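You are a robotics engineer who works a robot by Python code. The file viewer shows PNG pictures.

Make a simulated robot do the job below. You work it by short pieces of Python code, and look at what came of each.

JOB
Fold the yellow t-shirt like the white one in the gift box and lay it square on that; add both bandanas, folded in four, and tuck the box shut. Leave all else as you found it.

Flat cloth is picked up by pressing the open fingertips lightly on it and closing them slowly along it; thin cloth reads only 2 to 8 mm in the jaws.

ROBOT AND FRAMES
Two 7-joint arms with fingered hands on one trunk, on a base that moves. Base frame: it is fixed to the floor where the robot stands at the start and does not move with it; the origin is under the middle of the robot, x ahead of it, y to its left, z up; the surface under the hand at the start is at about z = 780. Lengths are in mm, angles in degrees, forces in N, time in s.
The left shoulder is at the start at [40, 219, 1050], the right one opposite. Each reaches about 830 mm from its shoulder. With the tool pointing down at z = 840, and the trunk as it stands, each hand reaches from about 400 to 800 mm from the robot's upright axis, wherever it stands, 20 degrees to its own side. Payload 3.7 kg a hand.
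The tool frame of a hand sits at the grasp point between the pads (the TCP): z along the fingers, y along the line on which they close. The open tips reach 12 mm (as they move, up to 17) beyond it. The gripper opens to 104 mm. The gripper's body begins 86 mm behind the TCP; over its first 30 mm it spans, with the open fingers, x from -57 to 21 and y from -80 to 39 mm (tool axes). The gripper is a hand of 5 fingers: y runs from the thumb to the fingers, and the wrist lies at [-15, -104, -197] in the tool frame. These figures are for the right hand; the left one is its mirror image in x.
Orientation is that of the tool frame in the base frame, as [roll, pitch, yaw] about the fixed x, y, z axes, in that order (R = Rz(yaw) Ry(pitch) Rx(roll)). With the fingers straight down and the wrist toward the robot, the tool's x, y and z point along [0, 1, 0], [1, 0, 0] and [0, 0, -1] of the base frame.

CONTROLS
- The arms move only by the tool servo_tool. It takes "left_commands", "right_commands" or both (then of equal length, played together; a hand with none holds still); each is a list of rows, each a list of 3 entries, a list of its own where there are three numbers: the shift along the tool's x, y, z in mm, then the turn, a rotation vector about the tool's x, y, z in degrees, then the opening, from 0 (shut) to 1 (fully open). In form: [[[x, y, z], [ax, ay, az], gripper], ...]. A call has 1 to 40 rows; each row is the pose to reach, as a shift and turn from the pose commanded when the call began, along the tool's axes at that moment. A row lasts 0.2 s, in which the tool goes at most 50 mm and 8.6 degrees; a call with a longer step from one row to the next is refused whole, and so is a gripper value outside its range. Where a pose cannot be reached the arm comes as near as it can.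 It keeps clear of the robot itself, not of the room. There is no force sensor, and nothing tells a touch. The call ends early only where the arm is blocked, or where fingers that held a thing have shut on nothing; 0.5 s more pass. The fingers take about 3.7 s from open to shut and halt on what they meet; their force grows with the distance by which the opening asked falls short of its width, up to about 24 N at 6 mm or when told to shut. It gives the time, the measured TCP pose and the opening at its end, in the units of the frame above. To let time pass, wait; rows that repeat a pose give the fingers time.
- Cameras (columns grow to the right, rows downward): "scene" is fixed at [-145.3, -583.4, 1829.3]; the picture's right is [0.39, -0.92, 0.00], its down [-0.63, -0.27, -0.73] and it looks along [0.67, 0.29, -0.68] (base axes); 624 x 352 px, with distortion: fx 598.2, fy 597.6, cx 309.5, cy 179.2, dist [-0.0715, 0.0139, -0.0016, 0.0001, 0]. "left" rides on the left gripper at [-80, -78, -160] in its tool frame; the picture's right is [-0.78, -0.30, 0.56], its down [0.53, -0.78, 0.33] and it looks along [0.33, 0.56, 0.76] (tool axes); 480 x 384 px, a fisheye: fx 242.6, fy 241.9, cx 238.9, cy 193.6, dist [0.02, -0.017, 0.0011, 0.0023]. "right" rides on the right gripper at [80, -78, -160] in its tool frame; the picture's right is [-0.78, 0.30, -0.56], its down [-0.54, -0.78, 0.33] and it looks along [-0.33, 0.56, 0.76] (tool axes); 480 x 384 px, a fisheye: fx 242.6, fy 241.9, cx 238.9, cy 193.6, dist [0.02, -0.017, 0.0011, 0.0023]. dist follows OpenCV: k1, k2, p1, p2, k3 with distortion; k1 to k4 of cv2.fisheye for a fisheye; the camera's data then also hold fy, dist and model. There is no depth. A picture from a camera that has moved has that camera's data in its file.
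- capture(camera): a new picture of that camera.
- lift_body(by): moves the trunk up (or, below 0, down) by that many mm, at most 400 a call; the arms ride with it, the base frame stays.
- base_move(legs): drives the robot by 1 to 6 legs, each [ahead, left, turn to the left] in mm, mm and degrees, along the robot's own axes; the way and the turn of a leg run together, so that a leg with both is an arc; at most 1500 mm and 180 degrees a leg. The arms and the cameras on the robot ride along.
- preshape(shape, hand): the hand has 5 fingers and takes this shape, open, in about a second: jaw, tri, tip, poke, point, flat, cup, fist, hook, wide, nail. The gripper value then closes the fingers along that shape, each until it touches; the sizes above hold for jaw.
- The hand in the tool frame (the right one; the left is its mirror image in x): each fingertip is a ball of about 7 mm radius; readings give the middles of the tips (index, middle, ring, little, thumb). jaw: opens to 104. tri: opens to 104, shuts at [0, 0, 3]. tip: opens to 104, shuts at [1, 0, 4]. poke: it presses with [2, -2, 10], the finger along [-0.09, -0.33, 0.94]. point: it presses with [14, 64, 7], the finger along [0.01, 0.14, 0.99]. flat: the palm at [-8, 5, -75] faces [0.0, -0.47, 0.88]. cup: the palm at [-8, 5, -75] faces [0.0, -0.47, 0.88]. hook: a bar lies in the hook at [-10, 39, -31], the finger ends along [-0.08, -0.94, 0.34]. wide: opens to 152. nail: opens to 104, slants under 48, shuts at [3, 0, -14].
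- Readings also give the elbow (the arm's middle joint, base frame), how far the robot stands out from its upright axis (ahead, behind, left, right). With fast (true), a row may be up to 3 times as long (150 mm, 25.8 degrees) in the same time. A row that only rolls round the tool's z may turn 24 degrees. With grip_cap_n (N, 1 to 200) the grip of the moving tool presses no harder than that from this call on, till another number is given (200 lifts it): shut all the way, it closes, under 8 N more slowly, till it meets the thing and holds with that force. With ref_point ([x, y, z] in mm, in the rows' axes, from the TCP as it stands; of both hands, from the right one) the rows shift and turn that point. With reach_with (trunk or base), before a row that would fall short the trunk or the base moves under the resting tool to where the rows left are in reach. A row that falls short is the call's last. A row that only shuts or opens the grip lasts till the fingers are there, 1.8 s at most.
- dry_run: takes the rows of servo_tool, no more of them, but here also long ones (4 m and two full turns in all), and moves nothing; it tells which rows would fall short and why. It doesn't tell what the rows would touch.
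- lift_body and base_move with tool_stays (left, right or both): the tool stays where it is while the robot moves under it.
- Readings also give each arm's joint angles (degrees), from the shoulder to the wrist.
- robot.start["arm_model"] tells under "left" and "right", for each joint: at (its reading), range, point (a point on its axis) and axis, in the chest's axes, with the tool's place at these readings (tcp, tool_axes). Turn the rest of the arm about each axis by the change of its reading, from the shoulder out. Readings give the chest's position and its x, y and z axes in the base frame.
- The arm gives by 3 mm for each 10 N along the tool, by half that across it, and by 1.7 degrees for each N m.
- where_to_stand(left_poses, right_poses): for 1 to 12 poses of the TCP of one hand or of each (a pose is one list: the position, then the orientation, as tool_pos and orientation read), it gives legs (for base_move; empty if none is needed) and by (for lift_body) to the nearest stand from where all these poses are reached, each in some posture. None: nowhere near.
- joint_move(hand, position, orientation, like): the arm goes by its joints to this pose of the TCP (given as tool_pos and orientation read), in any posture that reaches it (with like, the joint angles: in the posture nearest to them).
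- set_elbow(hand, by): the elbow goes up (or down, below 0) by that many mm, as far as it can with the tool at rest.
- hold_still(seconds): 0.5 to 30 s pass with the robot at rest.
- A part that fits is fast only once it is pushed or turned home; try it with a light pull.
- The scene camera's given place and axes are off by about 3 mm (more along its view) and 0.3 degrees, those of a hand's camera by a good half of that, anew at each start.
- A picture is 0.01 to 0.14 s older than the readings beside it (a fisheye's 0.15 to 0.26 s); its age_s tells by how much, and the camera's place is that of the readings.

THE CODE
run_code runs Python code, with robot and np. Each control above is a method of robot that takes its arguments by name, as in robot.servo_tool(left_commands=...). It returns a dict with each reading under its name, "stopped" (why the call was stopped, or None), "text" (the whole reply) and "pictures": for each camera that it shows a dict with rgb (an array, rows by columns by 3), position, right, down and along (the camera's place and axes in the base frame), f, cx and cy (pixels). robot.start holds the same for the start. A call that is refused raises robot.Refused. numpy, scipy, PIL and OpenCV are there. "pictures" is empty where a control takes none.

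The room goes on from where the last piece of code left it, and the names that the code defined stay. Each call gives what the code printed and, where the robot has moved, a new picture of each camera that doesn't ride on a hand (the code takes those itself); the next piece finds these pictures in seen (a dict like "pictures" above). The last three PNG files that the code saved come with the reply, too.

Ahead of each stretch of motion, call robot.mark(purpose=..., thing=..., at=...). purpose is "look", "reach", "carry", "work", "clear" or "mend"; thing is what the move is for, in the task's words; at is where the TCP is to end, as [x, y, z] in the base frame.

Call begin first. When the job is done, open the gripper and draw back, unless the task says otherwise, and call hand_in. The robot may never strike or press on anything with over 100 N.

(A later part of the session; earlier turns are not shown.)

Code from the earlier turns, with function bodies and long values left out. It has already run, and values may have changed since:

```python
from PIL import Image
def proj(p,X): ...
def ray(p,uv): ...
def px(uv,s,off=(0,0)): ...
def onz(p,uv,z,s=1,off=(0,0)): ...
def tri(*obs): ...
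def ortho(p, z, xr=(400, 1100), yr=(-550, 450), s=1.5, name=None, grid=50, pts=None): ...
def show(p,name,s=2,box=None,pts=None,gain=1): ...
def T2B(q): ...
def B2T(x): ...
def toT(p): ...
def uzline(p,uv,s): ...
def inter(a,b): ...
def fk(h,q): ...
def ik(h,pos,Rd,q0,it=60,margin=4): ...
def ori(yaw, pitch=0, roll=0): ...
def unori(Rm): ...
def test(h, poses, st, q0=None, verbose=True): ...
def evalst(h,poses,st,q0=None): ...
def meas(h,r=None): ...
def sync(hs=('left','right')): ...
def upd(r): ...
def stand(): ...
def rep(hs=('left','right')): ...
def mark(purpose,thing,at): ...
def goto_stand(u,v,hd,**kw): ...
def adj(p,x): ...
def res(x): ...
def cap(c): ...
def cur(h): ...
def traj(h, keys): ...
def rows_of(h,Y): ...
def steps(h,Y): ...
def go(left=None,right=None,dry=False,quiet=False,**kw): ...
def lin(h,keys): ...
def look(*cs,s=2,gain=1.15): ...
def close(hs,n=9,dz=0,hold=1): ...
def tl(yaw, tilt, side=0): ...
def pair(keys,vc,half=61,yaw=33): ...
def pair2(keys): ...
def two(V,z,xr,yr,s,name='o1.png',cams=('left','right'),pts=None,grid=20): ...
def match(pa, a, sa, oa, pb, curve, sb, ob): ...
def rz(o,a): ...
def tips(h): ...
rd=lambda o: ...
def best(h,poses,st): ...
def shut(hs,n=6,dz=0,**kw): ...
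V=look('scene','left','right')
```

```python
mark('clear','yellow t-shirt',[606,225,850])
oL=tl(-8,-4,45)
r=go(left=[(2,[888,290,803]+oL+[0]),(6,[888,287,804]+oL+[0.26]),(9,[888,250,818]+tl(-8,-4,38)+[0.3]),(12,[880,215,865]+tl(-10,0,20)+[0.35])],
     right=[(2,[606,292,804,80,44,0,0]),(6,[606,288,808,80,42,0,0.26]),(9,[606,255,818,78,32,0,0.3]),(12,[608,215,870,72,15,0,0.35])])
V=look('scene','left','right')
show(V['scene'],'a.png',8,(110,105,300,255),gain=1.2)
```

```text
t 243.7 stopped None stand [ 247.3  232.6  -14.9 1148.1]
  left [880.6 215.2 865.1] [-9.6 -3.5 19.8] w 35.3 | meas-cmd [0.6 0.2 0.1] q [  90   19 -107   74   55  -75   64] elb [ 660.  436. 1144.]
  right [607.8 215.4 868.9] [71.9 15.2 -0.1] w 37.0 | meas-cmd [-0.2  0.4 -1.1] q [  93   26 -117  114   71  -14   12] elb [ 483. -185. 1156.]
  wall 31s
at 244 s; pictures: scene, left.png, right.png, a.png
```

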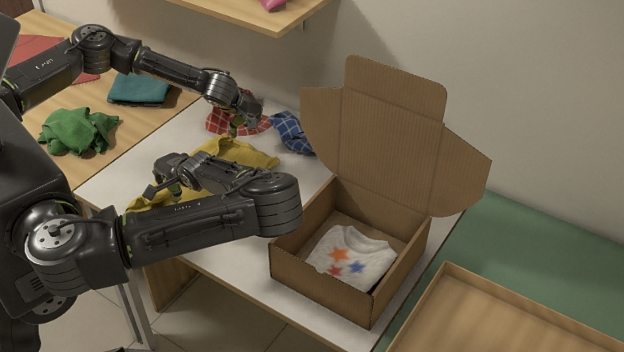

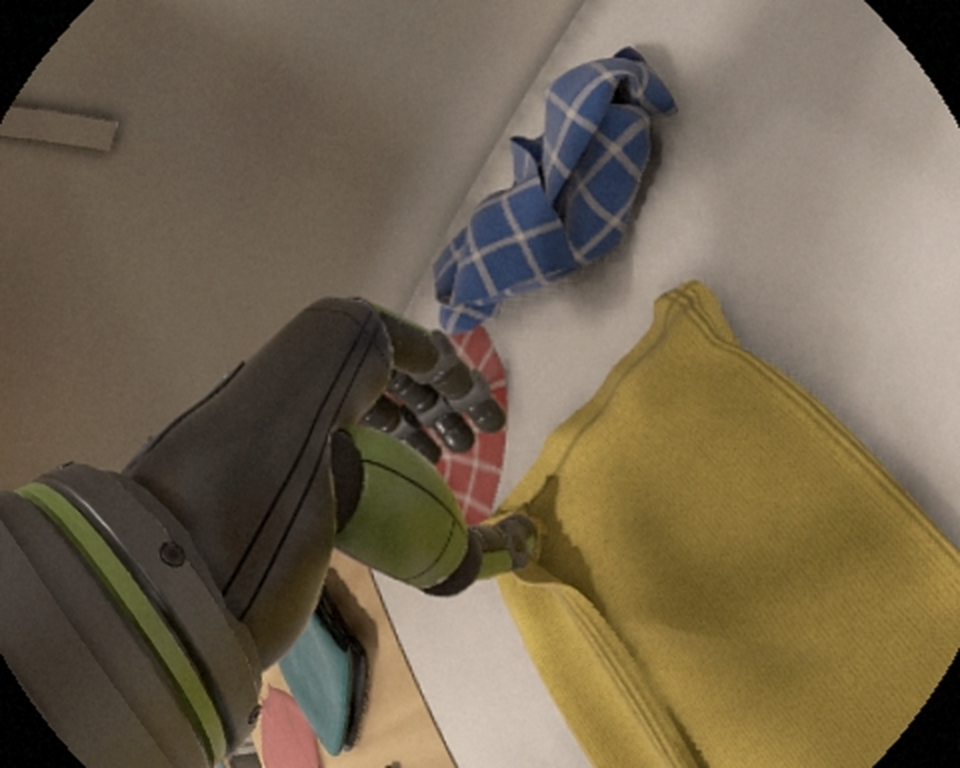

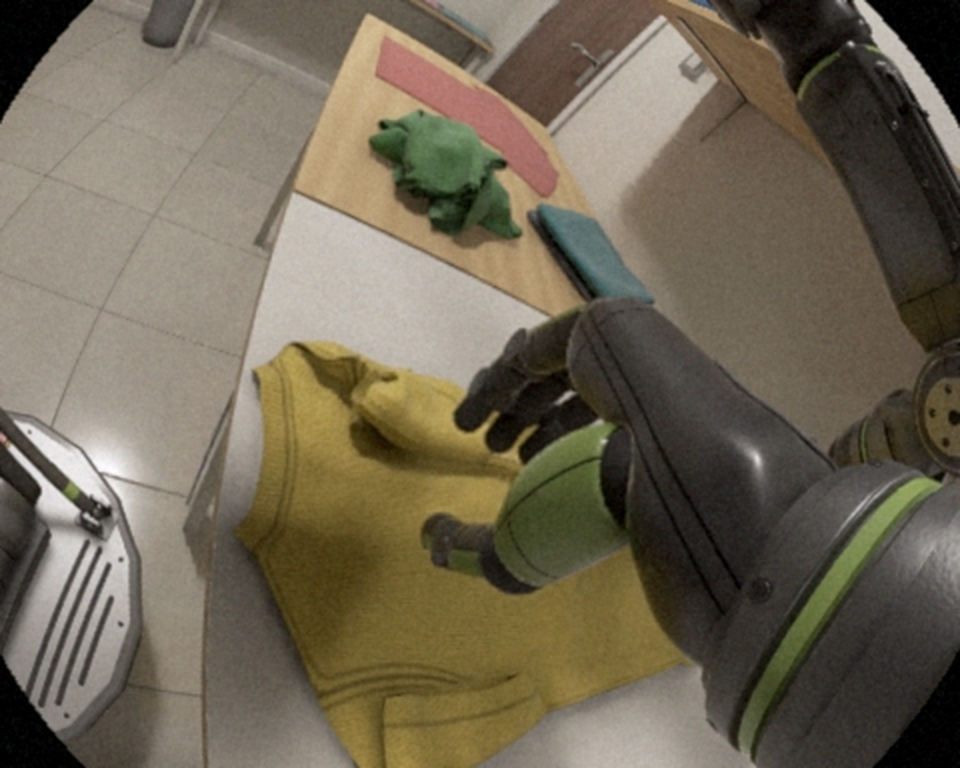

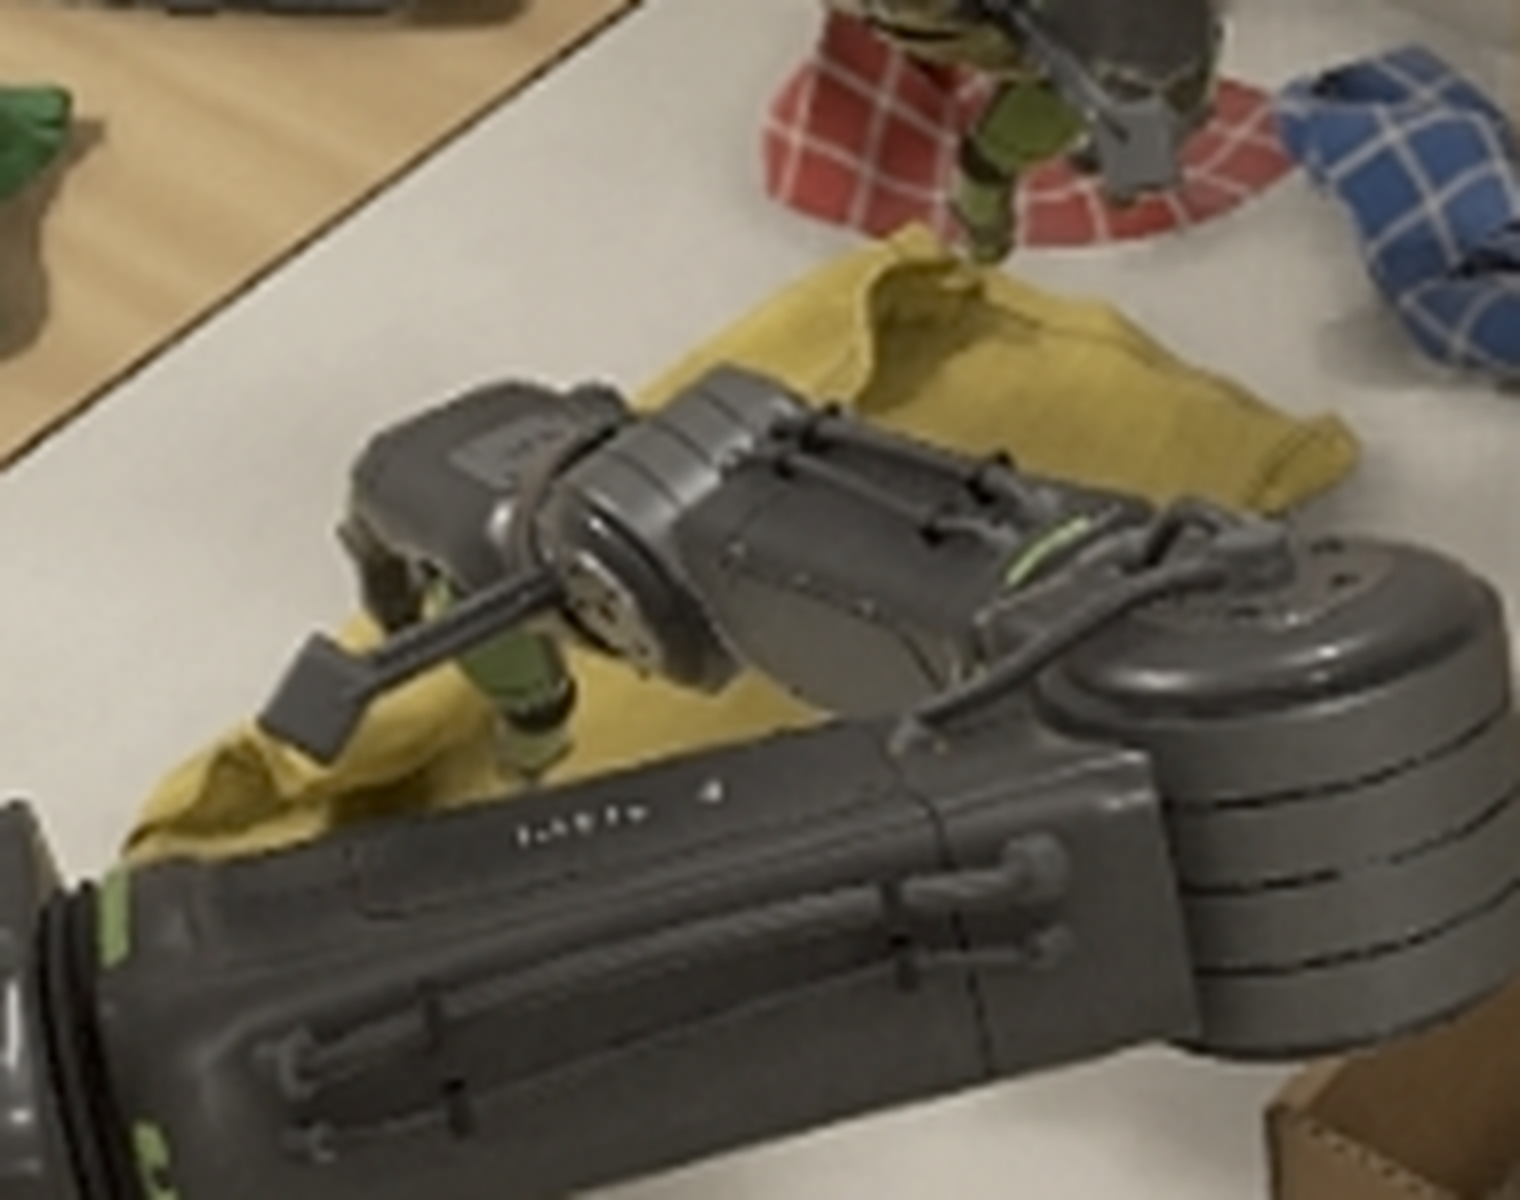

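```python
a=ortho(V['left'],787,(740,960),(60,360),2.6,grid=20); b=ortho(V['right'],787,(510,730),(60,360),2.6,grid=20)
Image.fromarray(np.vstack([a,b])).save('o1.png')
```

```text
at 244 s; pictures: o1.png
```

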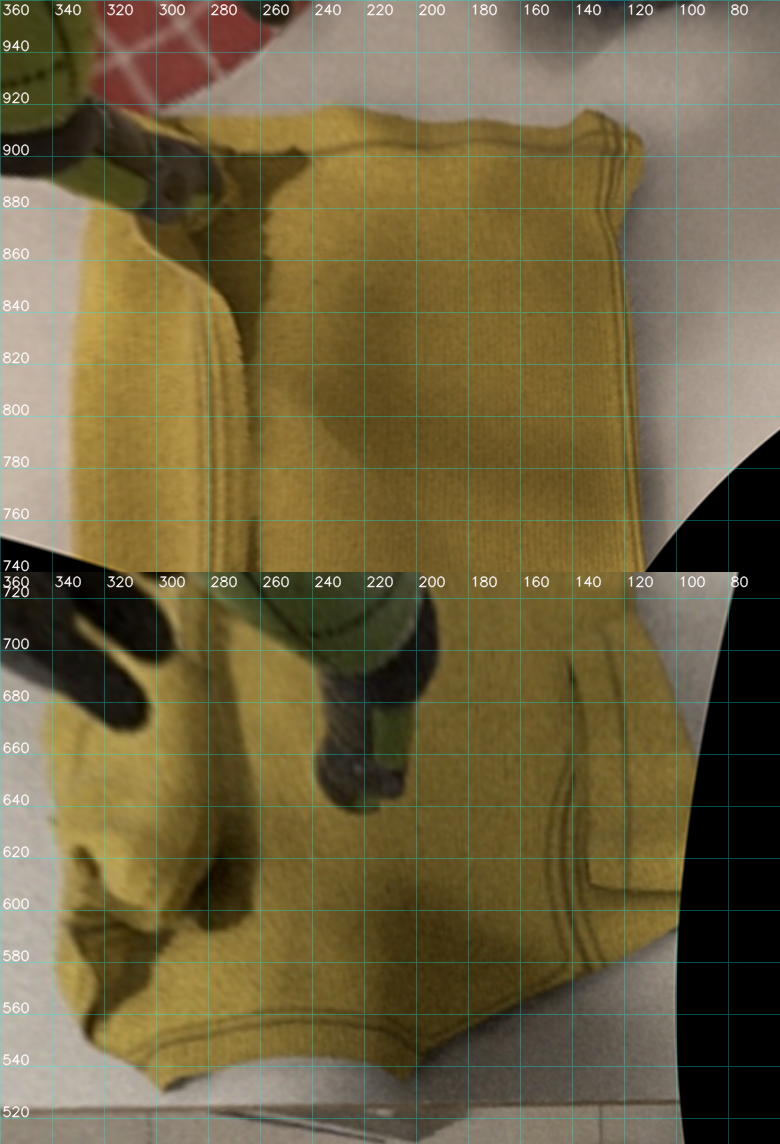

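```python
KL=[(8,[888,128,835,-70,0,0,0.32]),(11,[890,116,792,-86,0,0,0.3]),(12,[890,116,786,-86,0,0,0.3])]
KR=[(7,[622,108,840,74,0,0,0.38]),(11,[625,93,797,75,0,0,0.38]),(12,[625,93,791.5,75,0,0,0.38])]
go(left=KL+[(15,[890,145,818,-86,12,0,0]),(18,[890,178,828,-86,30,0,0]),(22,[890,206,803,-86,45,0,0])],right=KR+[(15,[626,135,828,76,-10,0,0]),(18,[625,178,840,78,-25,0,0]),(22,[624,222,806,80,-38,0,0])],dry=True);
```

```text
{'left': (np.float64(18.4), np.float64(9.5)), 'right': (np.float64(23.6), np.float64(5.5))}
left hand would fall short: row 11, 12, 22 (row 11: the arm is stretched; short by 3.0 mm and 1.0 degrees; the last pose is in reach with the trunk moved by -150.0 mm; with reach_with the robot looks for a place from which the rows are in reach)
left fingertips at the last pose, as now bent (base frame): [[905.0, 21.0, 818.0], [922.0, 19.0, 818.0], [939.0, 20.0, 821.0], [955.0, 25.0, 831.0], [915.0, 57.0, 782.0]]
right fingertips at the last pose, as now bent (base frame): [[655.0, 122.0, 788.0], [671.0, 116.0, 788.0], [687.0, 113.0, 791.0], [704.0, 116.0, 799.0], [646.0, 83.0, 820.0]]
at 244 s; pictures: scene
```

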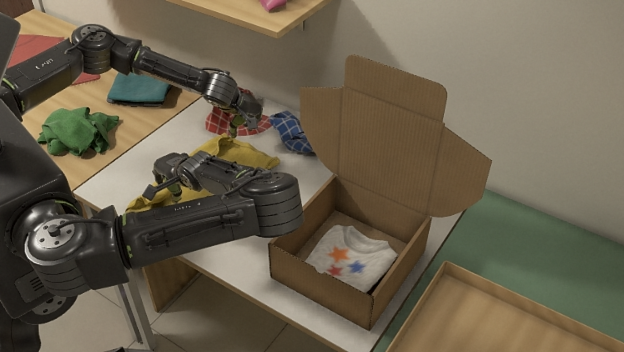

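```python
KL=[(8,[886,128,835,-62,0,6,0.32]),(11,[888,117,792,-74,0,5,0.3]),(12,[888,117,786,-74,0,5,0.3])]
go(left=KL+[(15,[888,145,818,-76,12,6,0]),(18,[888,178,828,-78,28,8,0]),(22,[888,206,803,-80,42,10,0])],right=KR+[(15,[626,135,828,76,-10,0,0]),(18,[625,178,840,78,-25,0,0]),(22,[624,222,806,80,-38,0,0])],dry=True);
```

```text
{'left': (np.float64(18.2), np.float64(8.1)), 'right': (np.float64(23.6), np.float64(5.5))}
every row is in reach
left fingertips at the last pose, as now bent (base frame): [[906.0, 19.0, 816.0], [923.0, 21.0, 818.0], [939.0, 26.0, 823.0], [952.0, 34.0, 835.0], [912.0, 58.0, 783.0]]
right fingertips at the last pose, as now bent (base frame): [[655.0, 122.0, 788.0], [671.0, 116.0, 788.0], [687.0, 113.0, 791.0], [704.0, 116.0, 799.0], [646.0, 83.0, 820.0]]
at 244 s; pictures: scene
```

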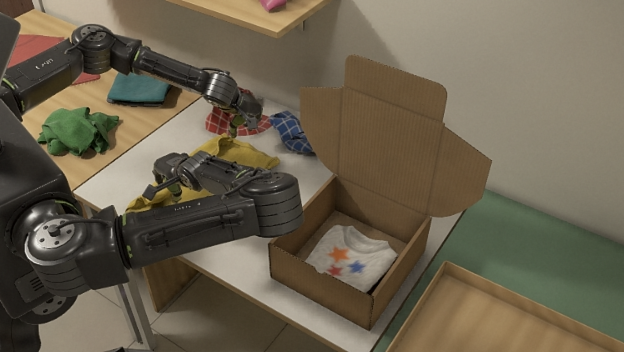

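```python
mark('reach','yellow t-shirt',[884,117,786])
KL=[(8,[883,128,835,-62,0,6,0.32]),(11,[884,117,792,-74,0,5,0.3]),(12,[884,117,786,-74,0,5,0.3])]
r=go(left=KL,right=KR)
V=look('left','right')
```

```text
t 246.6 stopped None stand [ 247.3  232.6  -14.9 1149.3]
  left [884.7 117.3 788.1] [-73.8   0.1   5.1] w 31.7 | meas-cmd [0.7 0.3 2.1] q [ 73  15 -90  47  98 -42 -37] elb [ 646.  415. 1061.]
  right [625.   93.8 793.8] [75.1  0.5 -0.1] w 40.3 | meas-cmd [-0.   0.8  2.3] q [  87   34 -117  103  103  -29  -35] elb [ 453. -219. 1127.]
  wall 11s
at 247 s; pictures: scene, left.png, right.png
```

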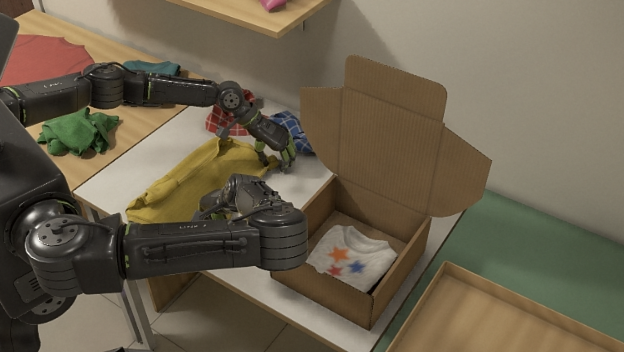

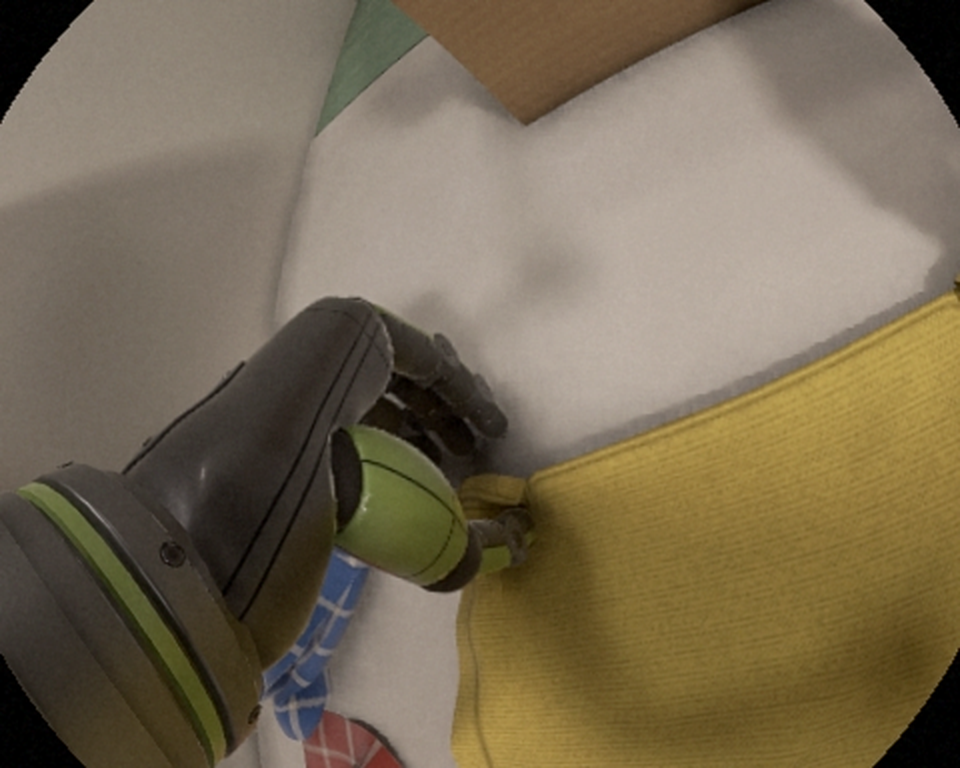

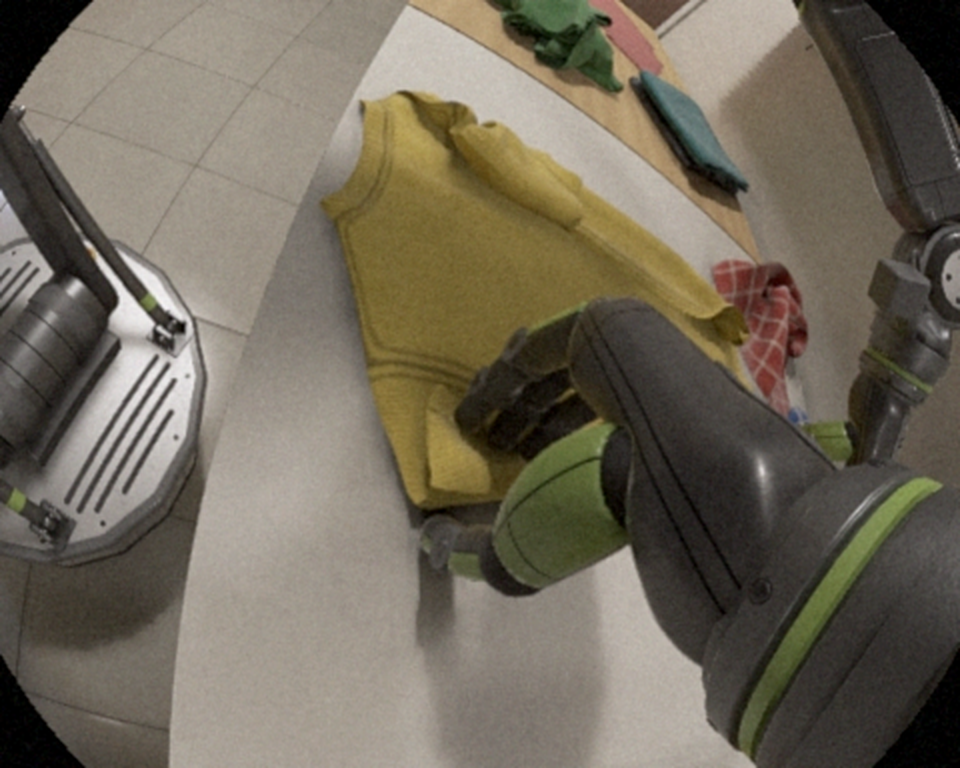

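```python
r=go(left=lin('left',[(7,[880.5,130,785.5,-74,0,5,0]),(8,[880.5,130,785.5,-74,0,5,0])]),right=lin('right',[(7,[629,109,791,75,0,0,0]),(8,[629,109,791,75,0,0,0])]))
print(r['left_fingertips'],r['right_fingertips'])
V=look('left','right')
```

```text
t 248.7 stopped None stand [ 247.3  232.6  -14.9 1149.1]
  left [880.7 129.5 787.8] [-73.8   0.2   5.1] w 8.9 | meas-cmd [ 0.2 -0.5  2.3] q [ 74  18 -92  51  99 -40 -36] elb [ 648.  431. 1065.]
  right [630.1 110.9 794.9] [75.1  0.6 -0.2] w 0.0 | meas-cmd [1.1 1.9 3.9] q [  88   31 -118  102  103  -27  -32] elb [ 465. -206. 1131.]
  wall 26s
[[-4.8, 8.3, 3.2], [10.9, 8.4, 1.4], [26.8, 6.1, -0.2], [42.5, 7.9, -11.6], [-1.0, -4.9, -0.3]] [[7.1, 5.6, 4.4], [-11.5, 2.9, 5.0], [-27.4, 1.2, 1.4], [-42.2, 1.8, -12.2], [-0.1, -11.9, 4.7]]
at 249 s; pictures: scene, left.png, right.png
```

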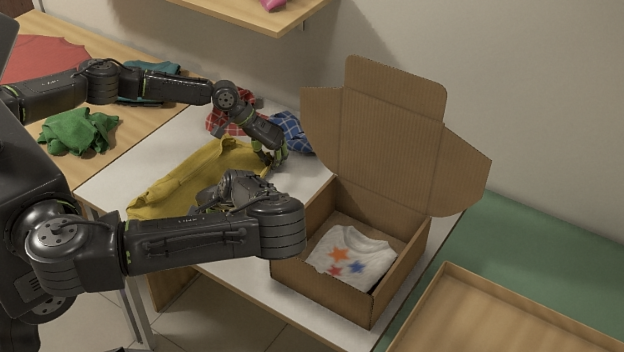

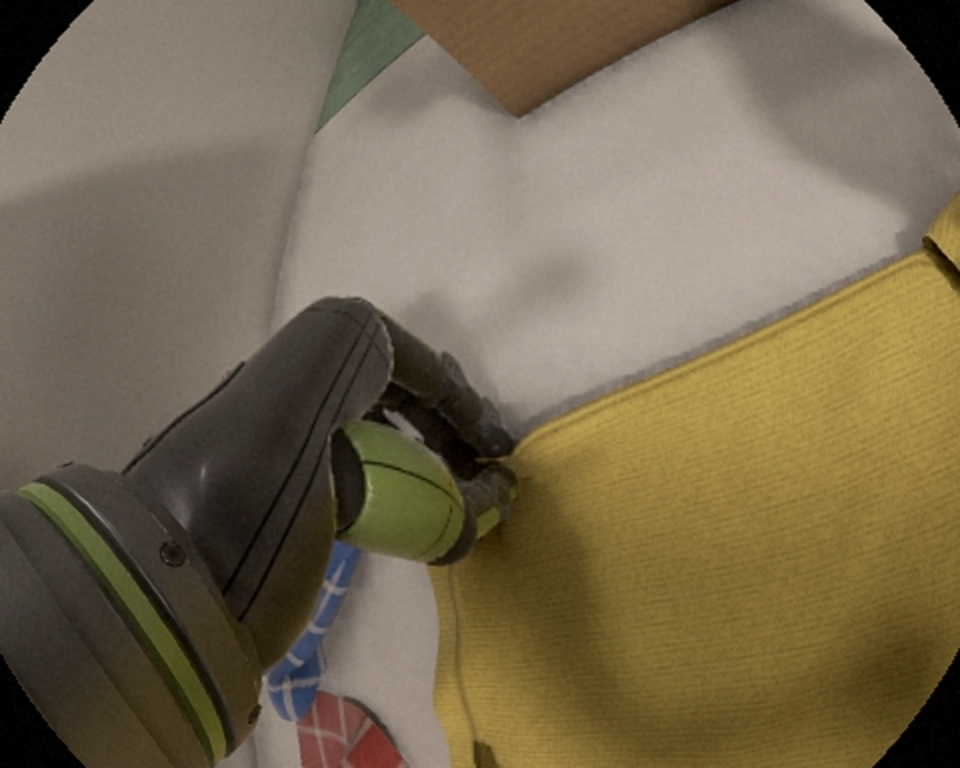

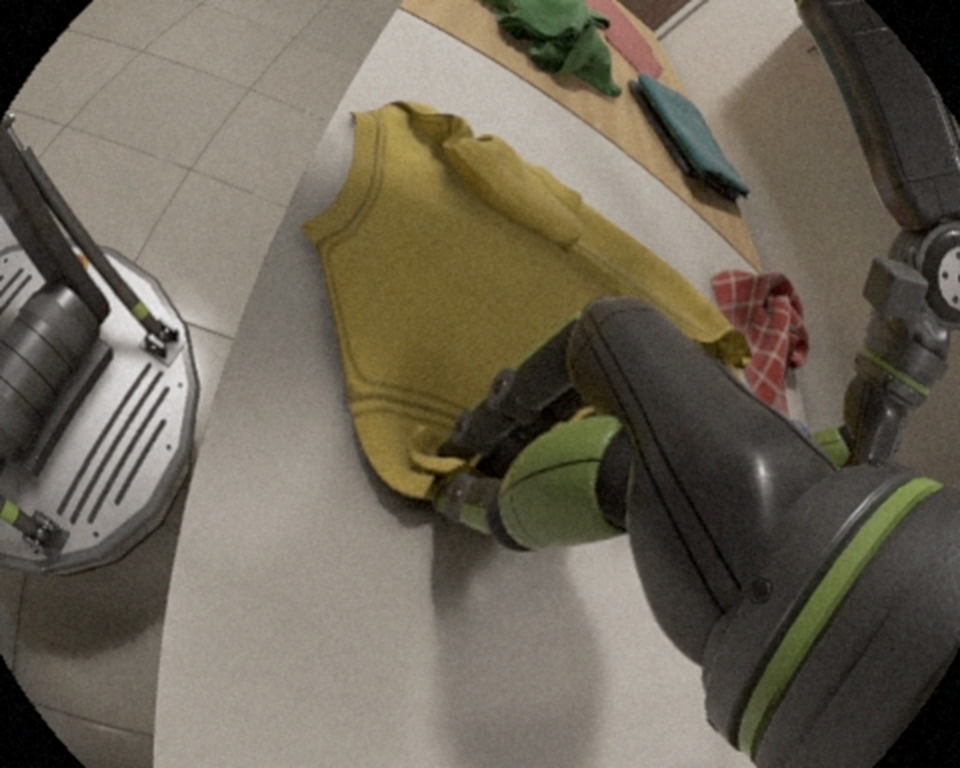

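```python
mark('work','yellow t-shirt',[626,222,806])
r=go(left=[(2,[882,142,814,-76,10,6,0]),(5,[884,174,830,-78,27,8,0])],right=[(2,[628,126,822,76,-8,0,0]),(5,[626,172,846,78,-24,0,0])])
V=look('scene','left','right')
```

```text
t 251.5 stopped None stand [ 247.3  232.6  -14.9 1148.9]
  left [885.1 174.7 830.2] [-77.9  26.9   8. ] w 0.3 | meas-cmd [1.1 0.7 0.2] q [ 57  35 -67  67 118 -32 -69] elb [ 609.  535. 1010.]
  right [626.  171.9 845.6] [ 78.1 -24.   -0.2] w 0.0 | meas-cmd [-0.  -0.1 -0.4] q [ 100    6 -117   97  100  -50   -8] elb [ 530.  -89. 1198.]
  wall 25s
at 252 s; pictures: scene, scene_z.png, left.png, right.png
```

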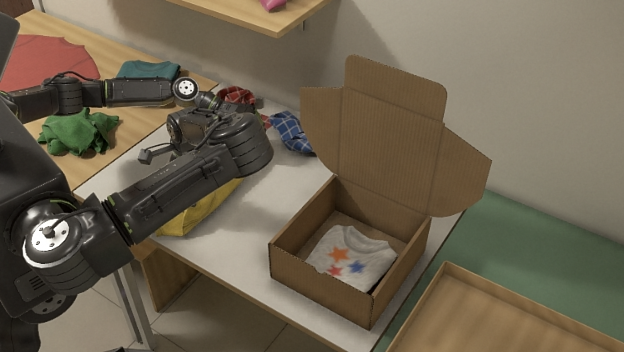

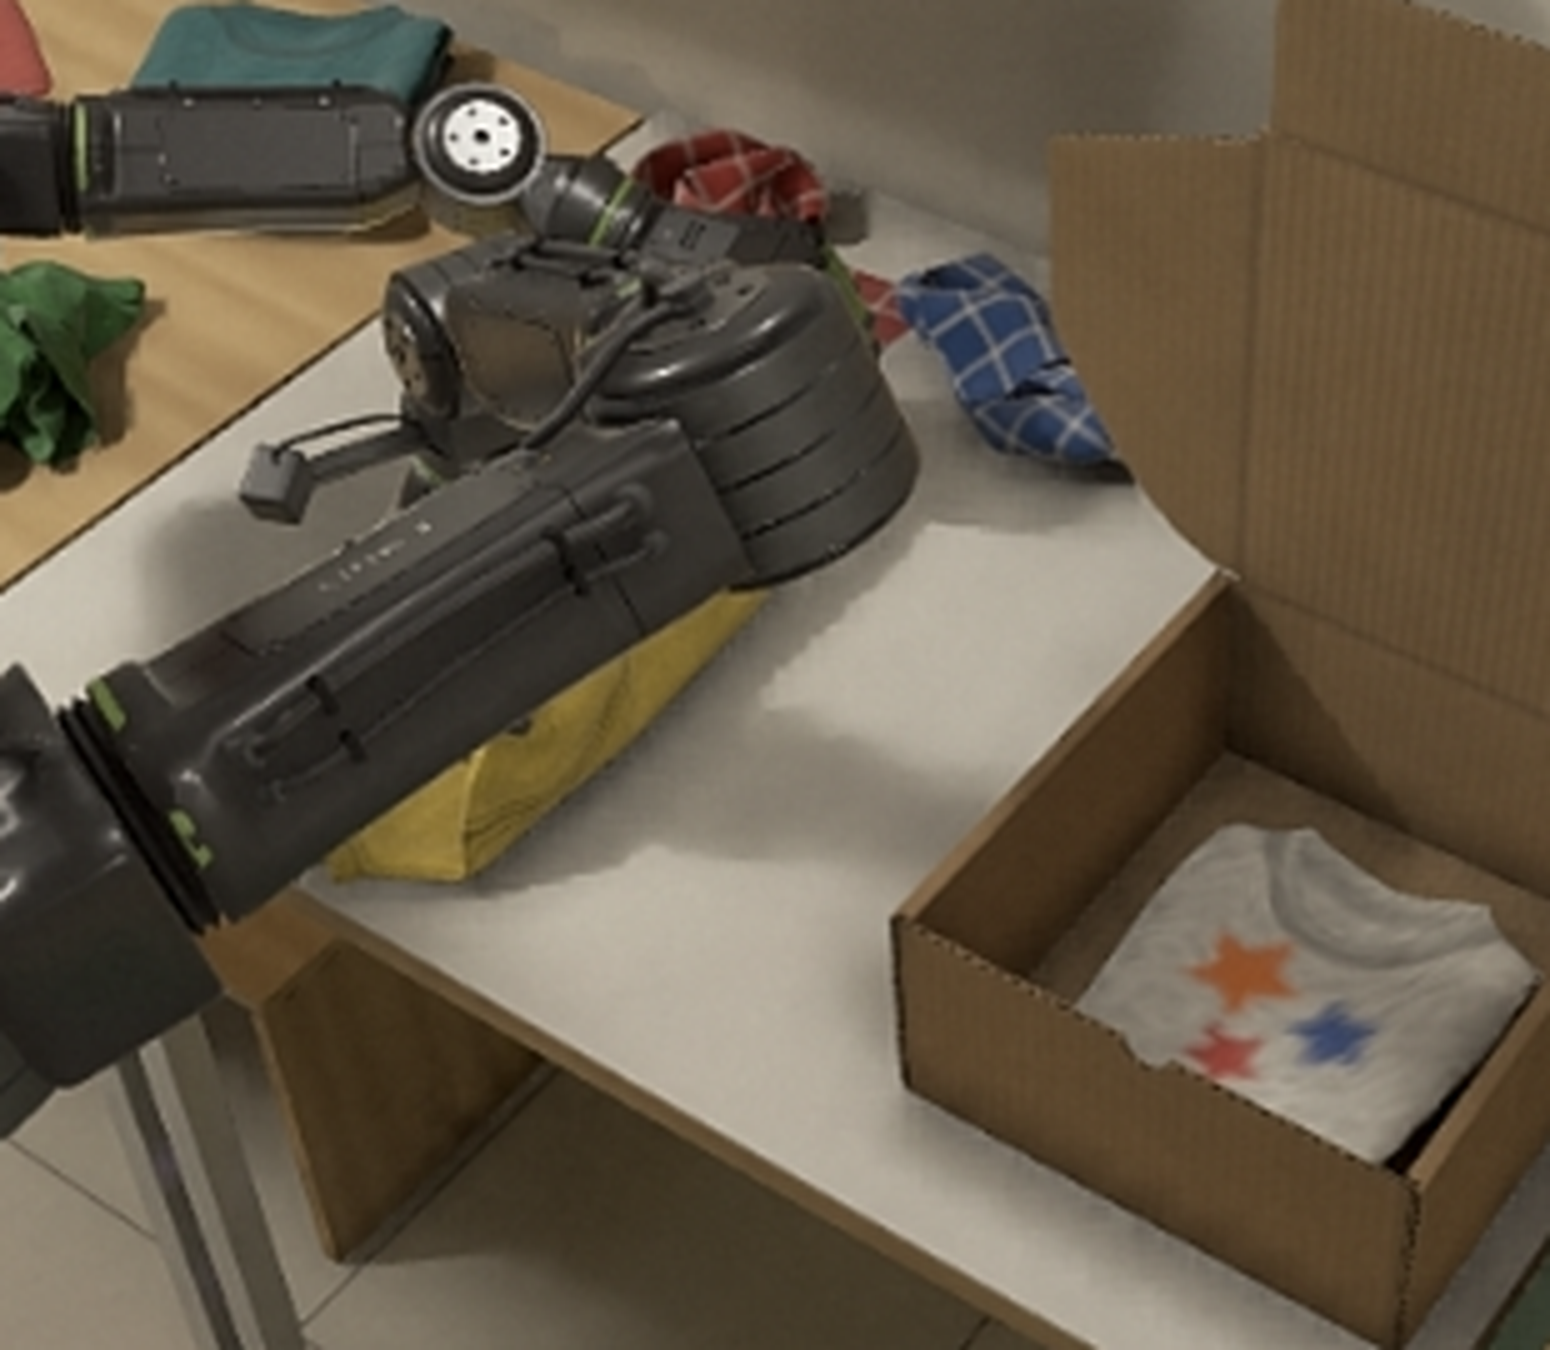

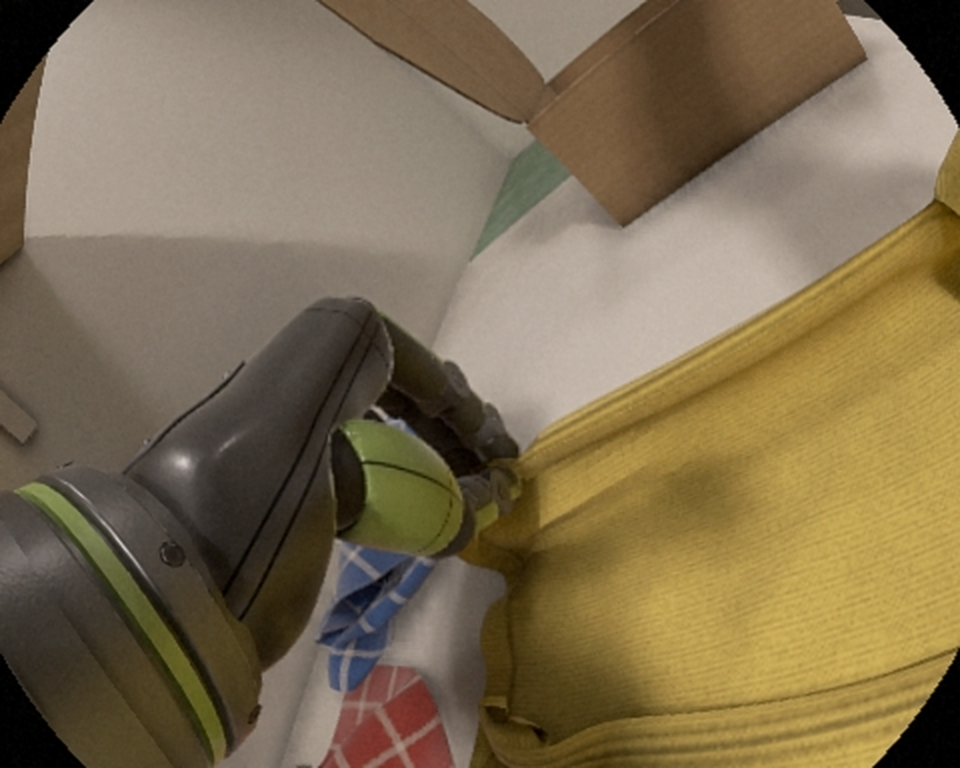

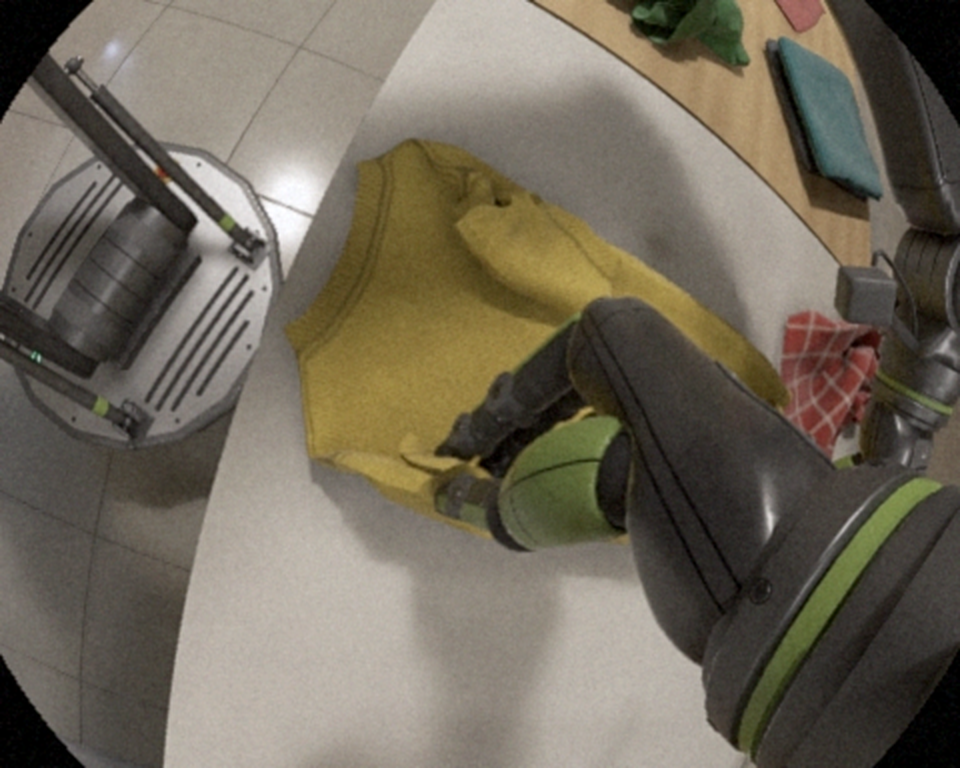

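```python
a=ortho(V['scene'],790,(510,930),(60,360),2.4,grid=20); b=ortho(V['right'],790,(510,930),(60,360),2.4,grid=20)
Image.fromarray(np.hstack([a,b])).save('o1.png')
print(tri((V['right'],(308,458),2),(V['scene'],(465,878),5,(90,60))))
```

```text
(array([570.5, 151.2, 788.8]), [1.6, 1.6])
at 252 s; pictures: o1.png
```

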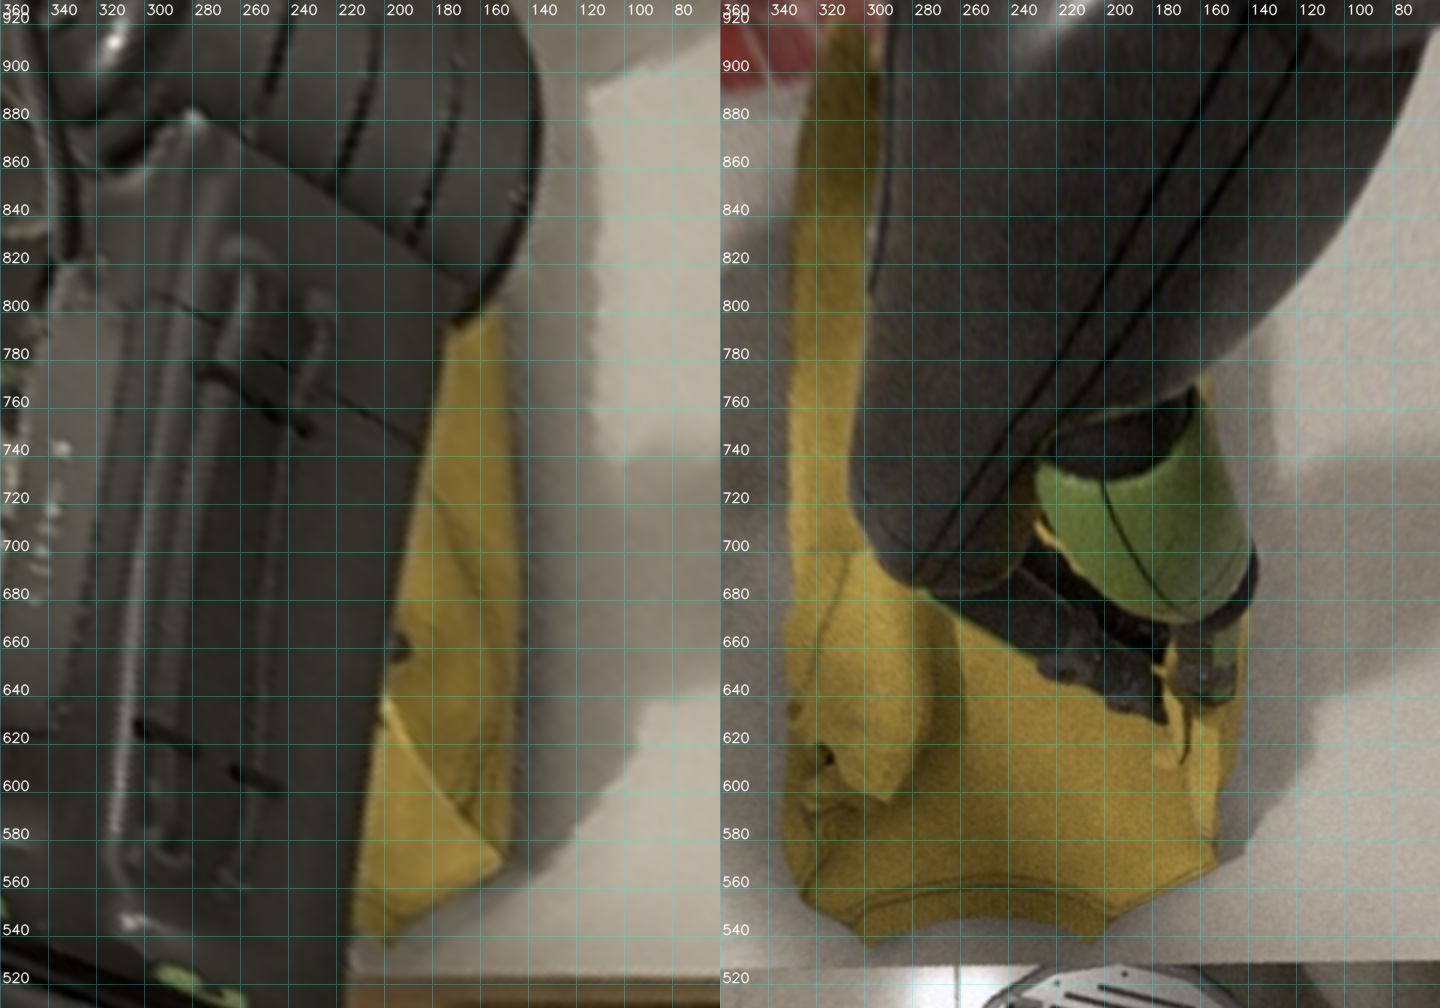

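```python
r=go(left=[(2,[885,198,824,-79,36,9,0]),(5,[886,220,802,-80,42,10,0])],right=[(2,[625,208,838,79,-30,0,0]),(5,[623,245,807,80,-34,0,0])])
V=look('scene','left','right')
a=ortho(V['scene'],790,(510,930),(100,360),2.2,grid=20); b=ortho(V['right'],790,(510,930),(100,360),2.2,grid=20);c=ortho(V['left'],790,(510,930),(100,360),2.2,grid=20)
Image.fromarray(np.hstack([a,b,c])).save('o1.png')
```

```text
t 253.5 stopped None stand [ 247.3  232.6  -14.9 1149.9]
  left [886.2 220.7 801.7] [-79.8  41.8  10.1] w 0.0 | meas-cmd [ 0.2  0.7 -0.3] q [  41   32  -45   57  136  -44 -103] elb [567. 536. 952.]
  right [623.3 245.  807.4] [ 79.9 -33.9  -0.2] w 0.0 | meas-cmd [ 0.3 -0.   0.4] q [  88  -11 -111   79   92  -66   -5] elb [ 548.    4. 1134.]
  wall 21s
at 254 s; pictures: scene, left.png, right.png, o1.png
```

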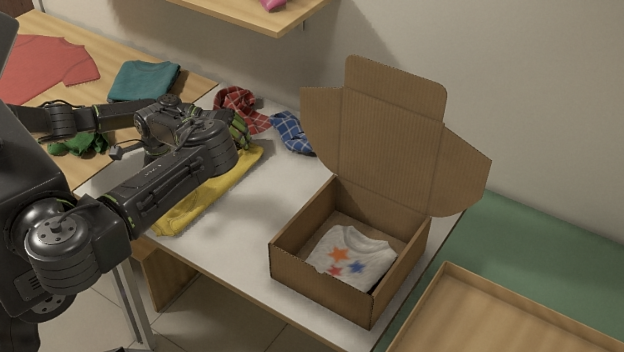

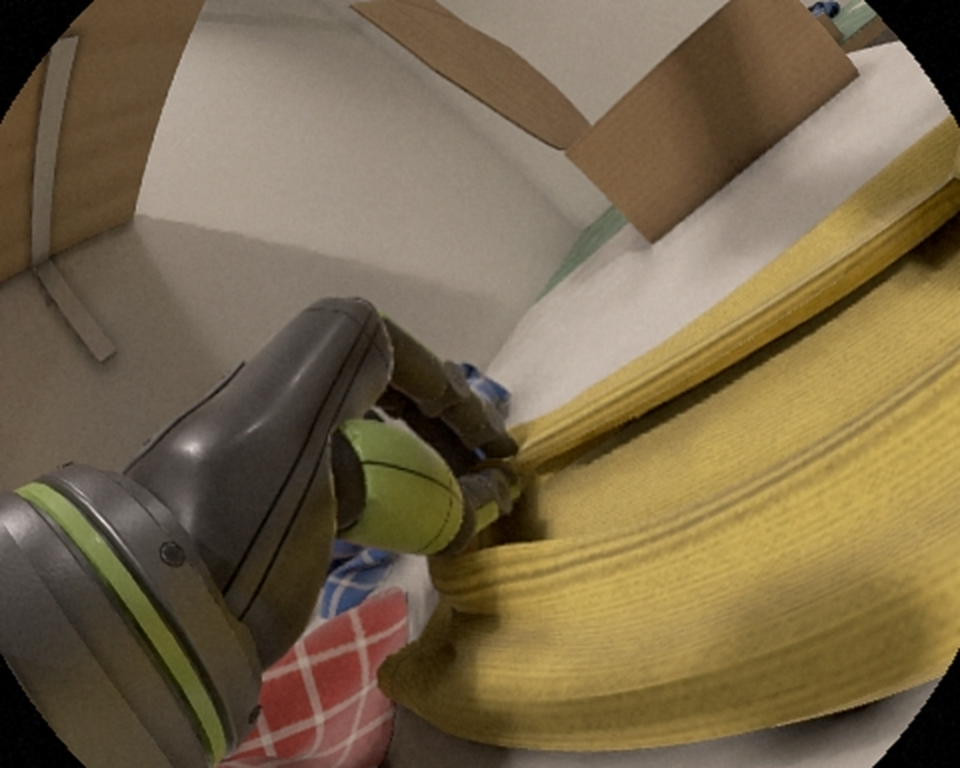

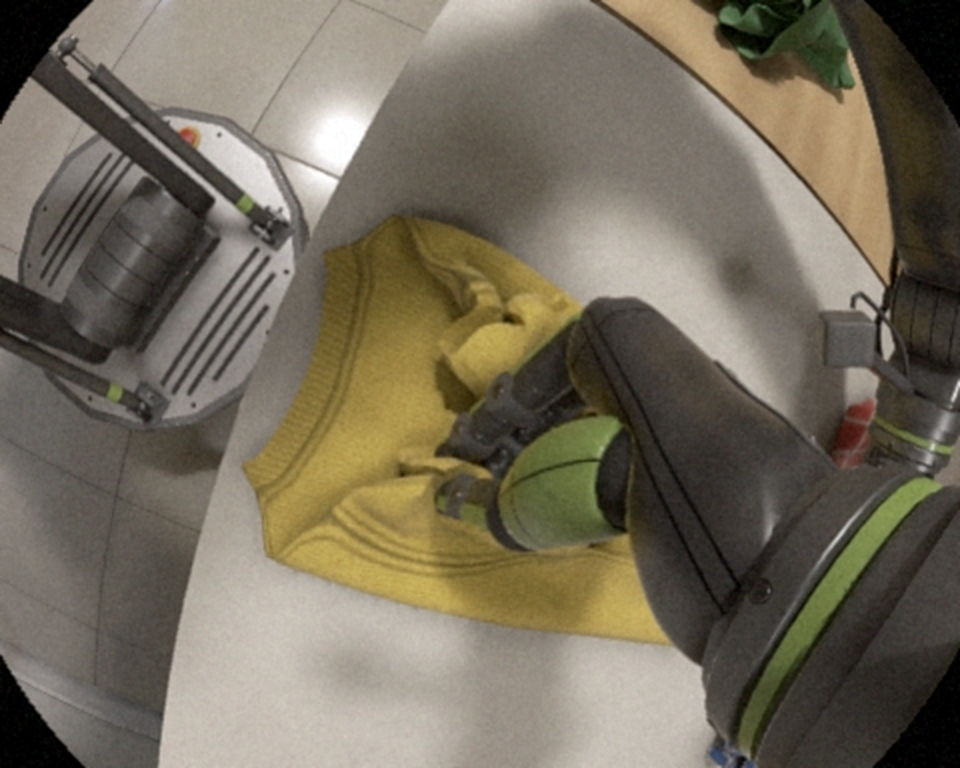

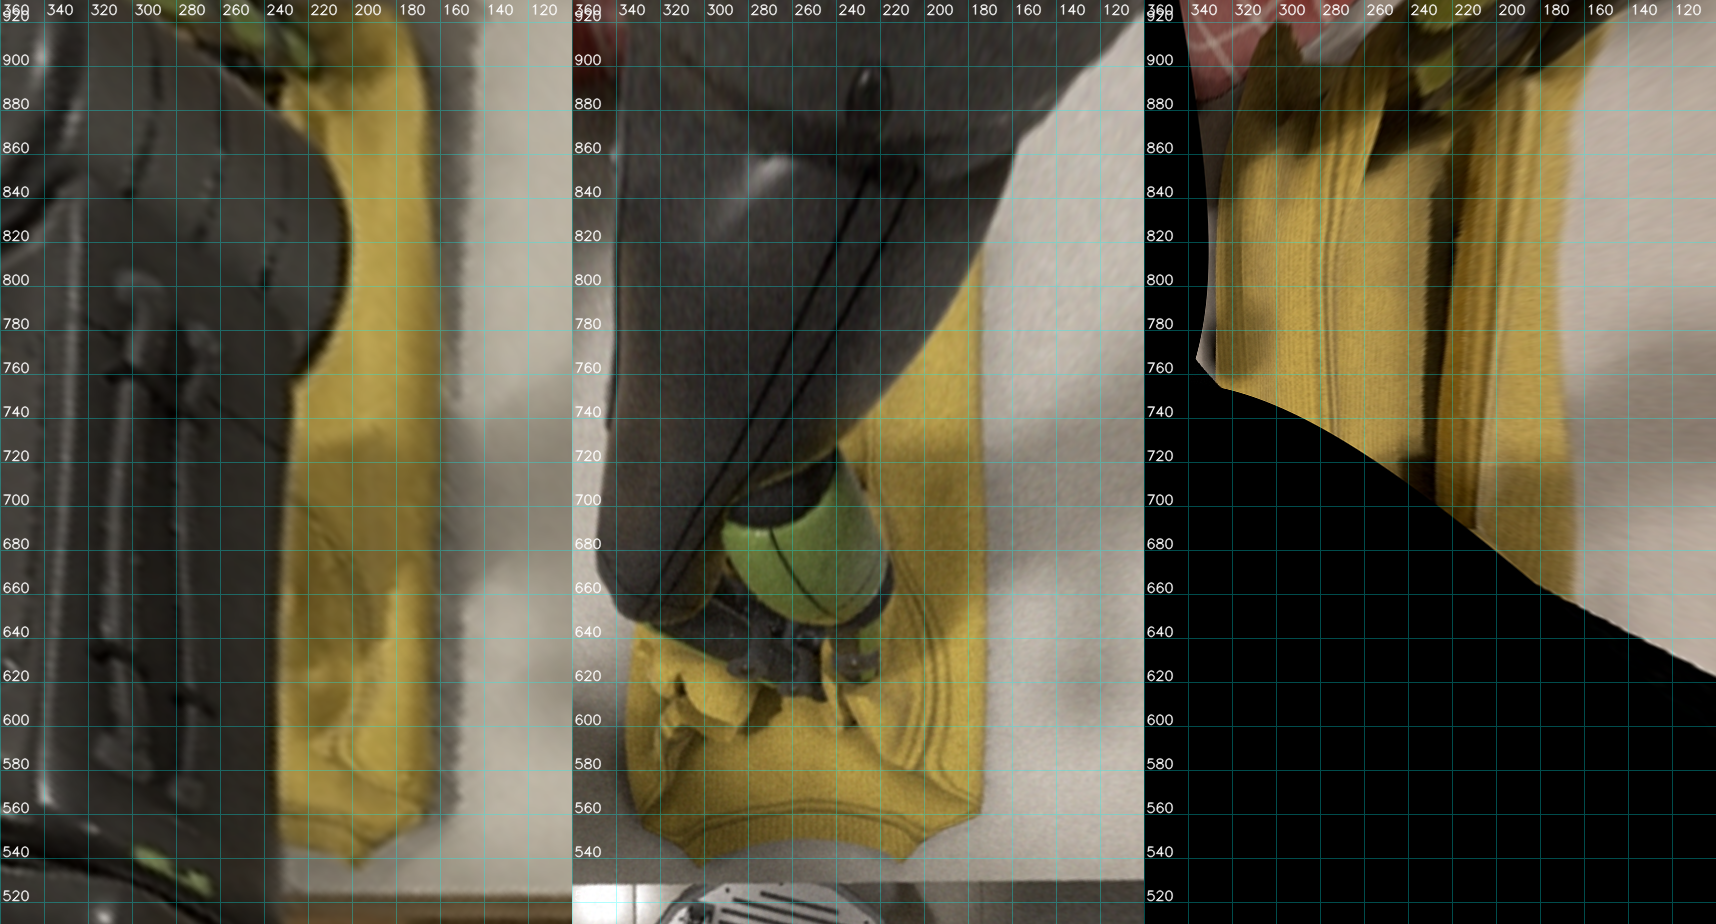

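```python
mark('clear','yellow t-shirt',[690,190,880])
r=go(left=[(4,[886,226,806,-80,36,10,0.25]),(6,[885,240,826,-76,28,8,0.3]),(12,[850,300,890,-40,5,2,0.38])],
     right=[(4,[623,248,811,80,-30,0,0.25]),(6,[624,254,835,78,-24,0,0.3]),(12,[680,185,890,42,-5,0,0.38])])
V=look('scene','left','right')
a=ortho(V['scene'],790,(510,950),(100,360),2.2,grid=20); b=ortho(V['right'],790,(510,950),(100,360),2.2,grid=20);c=ortho(V['left'],790,(510,950),(100,360),2.2,grid=20)
Image.fromarray(np.hstack([a,b,c])).save('o1.png')
```

```text
Traceback (most recent call last):
  File "code127", line 2, in <module>
    r=go(left=[(4,[886,226,806,-80,36,10,0.25]),(6,[885,240,826,-76,28,8,0.3]),(12,[850,300,890,-40,5,2,0.38])],
  File "code9", line 39, in go
    r=upd(robot.servo_tool(**args,**kw))
          ~~~~~~~~~~~~~~~~^^^^^^^^^^^^^
Refused: row 9 steps farther than a row can; nothing moved
at 254 s; pictures: scene
```

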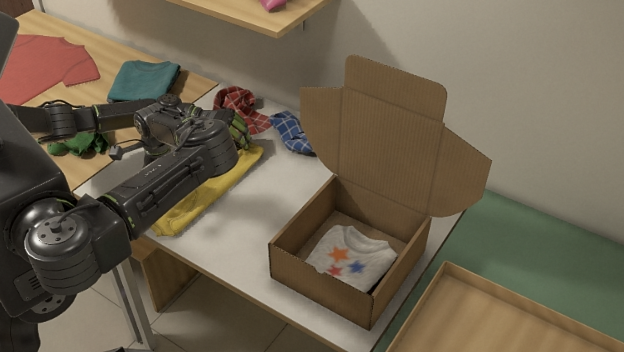

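```python
r=go(left=[(4,[886,226,806,-80,36,10,0.25]),(6,[885,240,826,-76,28,8,0.3]),(14,[850,300,890,-40,5,2,0.38])],
     right=[(4,[623,248,811,80,-30,0,0.25]),(6,[624,254,835,78,-24,0,0.3]),(14,[680,185,890,42,-5,0,0.38])])
V=look('scene','left','right')
a=ortho(V['scene'],790,(510,950),(100,360),2.2,grid=20); b=ortho(V['right'],790,(510,950),(100,360),2.2,grid=20);c=ortho(V['left'],790,(510,950),(100,360),2.2,grid=20)
Image.fromarray(np.hstack([a,b,c])).save('o1.png')
```

```text
t 256.8 stopped None stand [ 247.3  232.6  -14.9 1149.2]
  left [851.  300.7 890.2] [-40.    5.4   2.3] w 39.6 | meas-cmd [1.  0.7 0.2] q [ 81  55 -91  99  62 -44  29] elb [ 593.  623. 1119.]
  right [680.7 184.5 890.7] [41.9 -5.  -0.1] w 39.6 | meas-cmd [ 0.7 -0.5  0.7] q [ 80  19 -88 104  64 -62  31] elb [ 501. -152. 1098.]
  wall 23s
at 257 s; pictures: scene, left.png, right.png, o1.png
```

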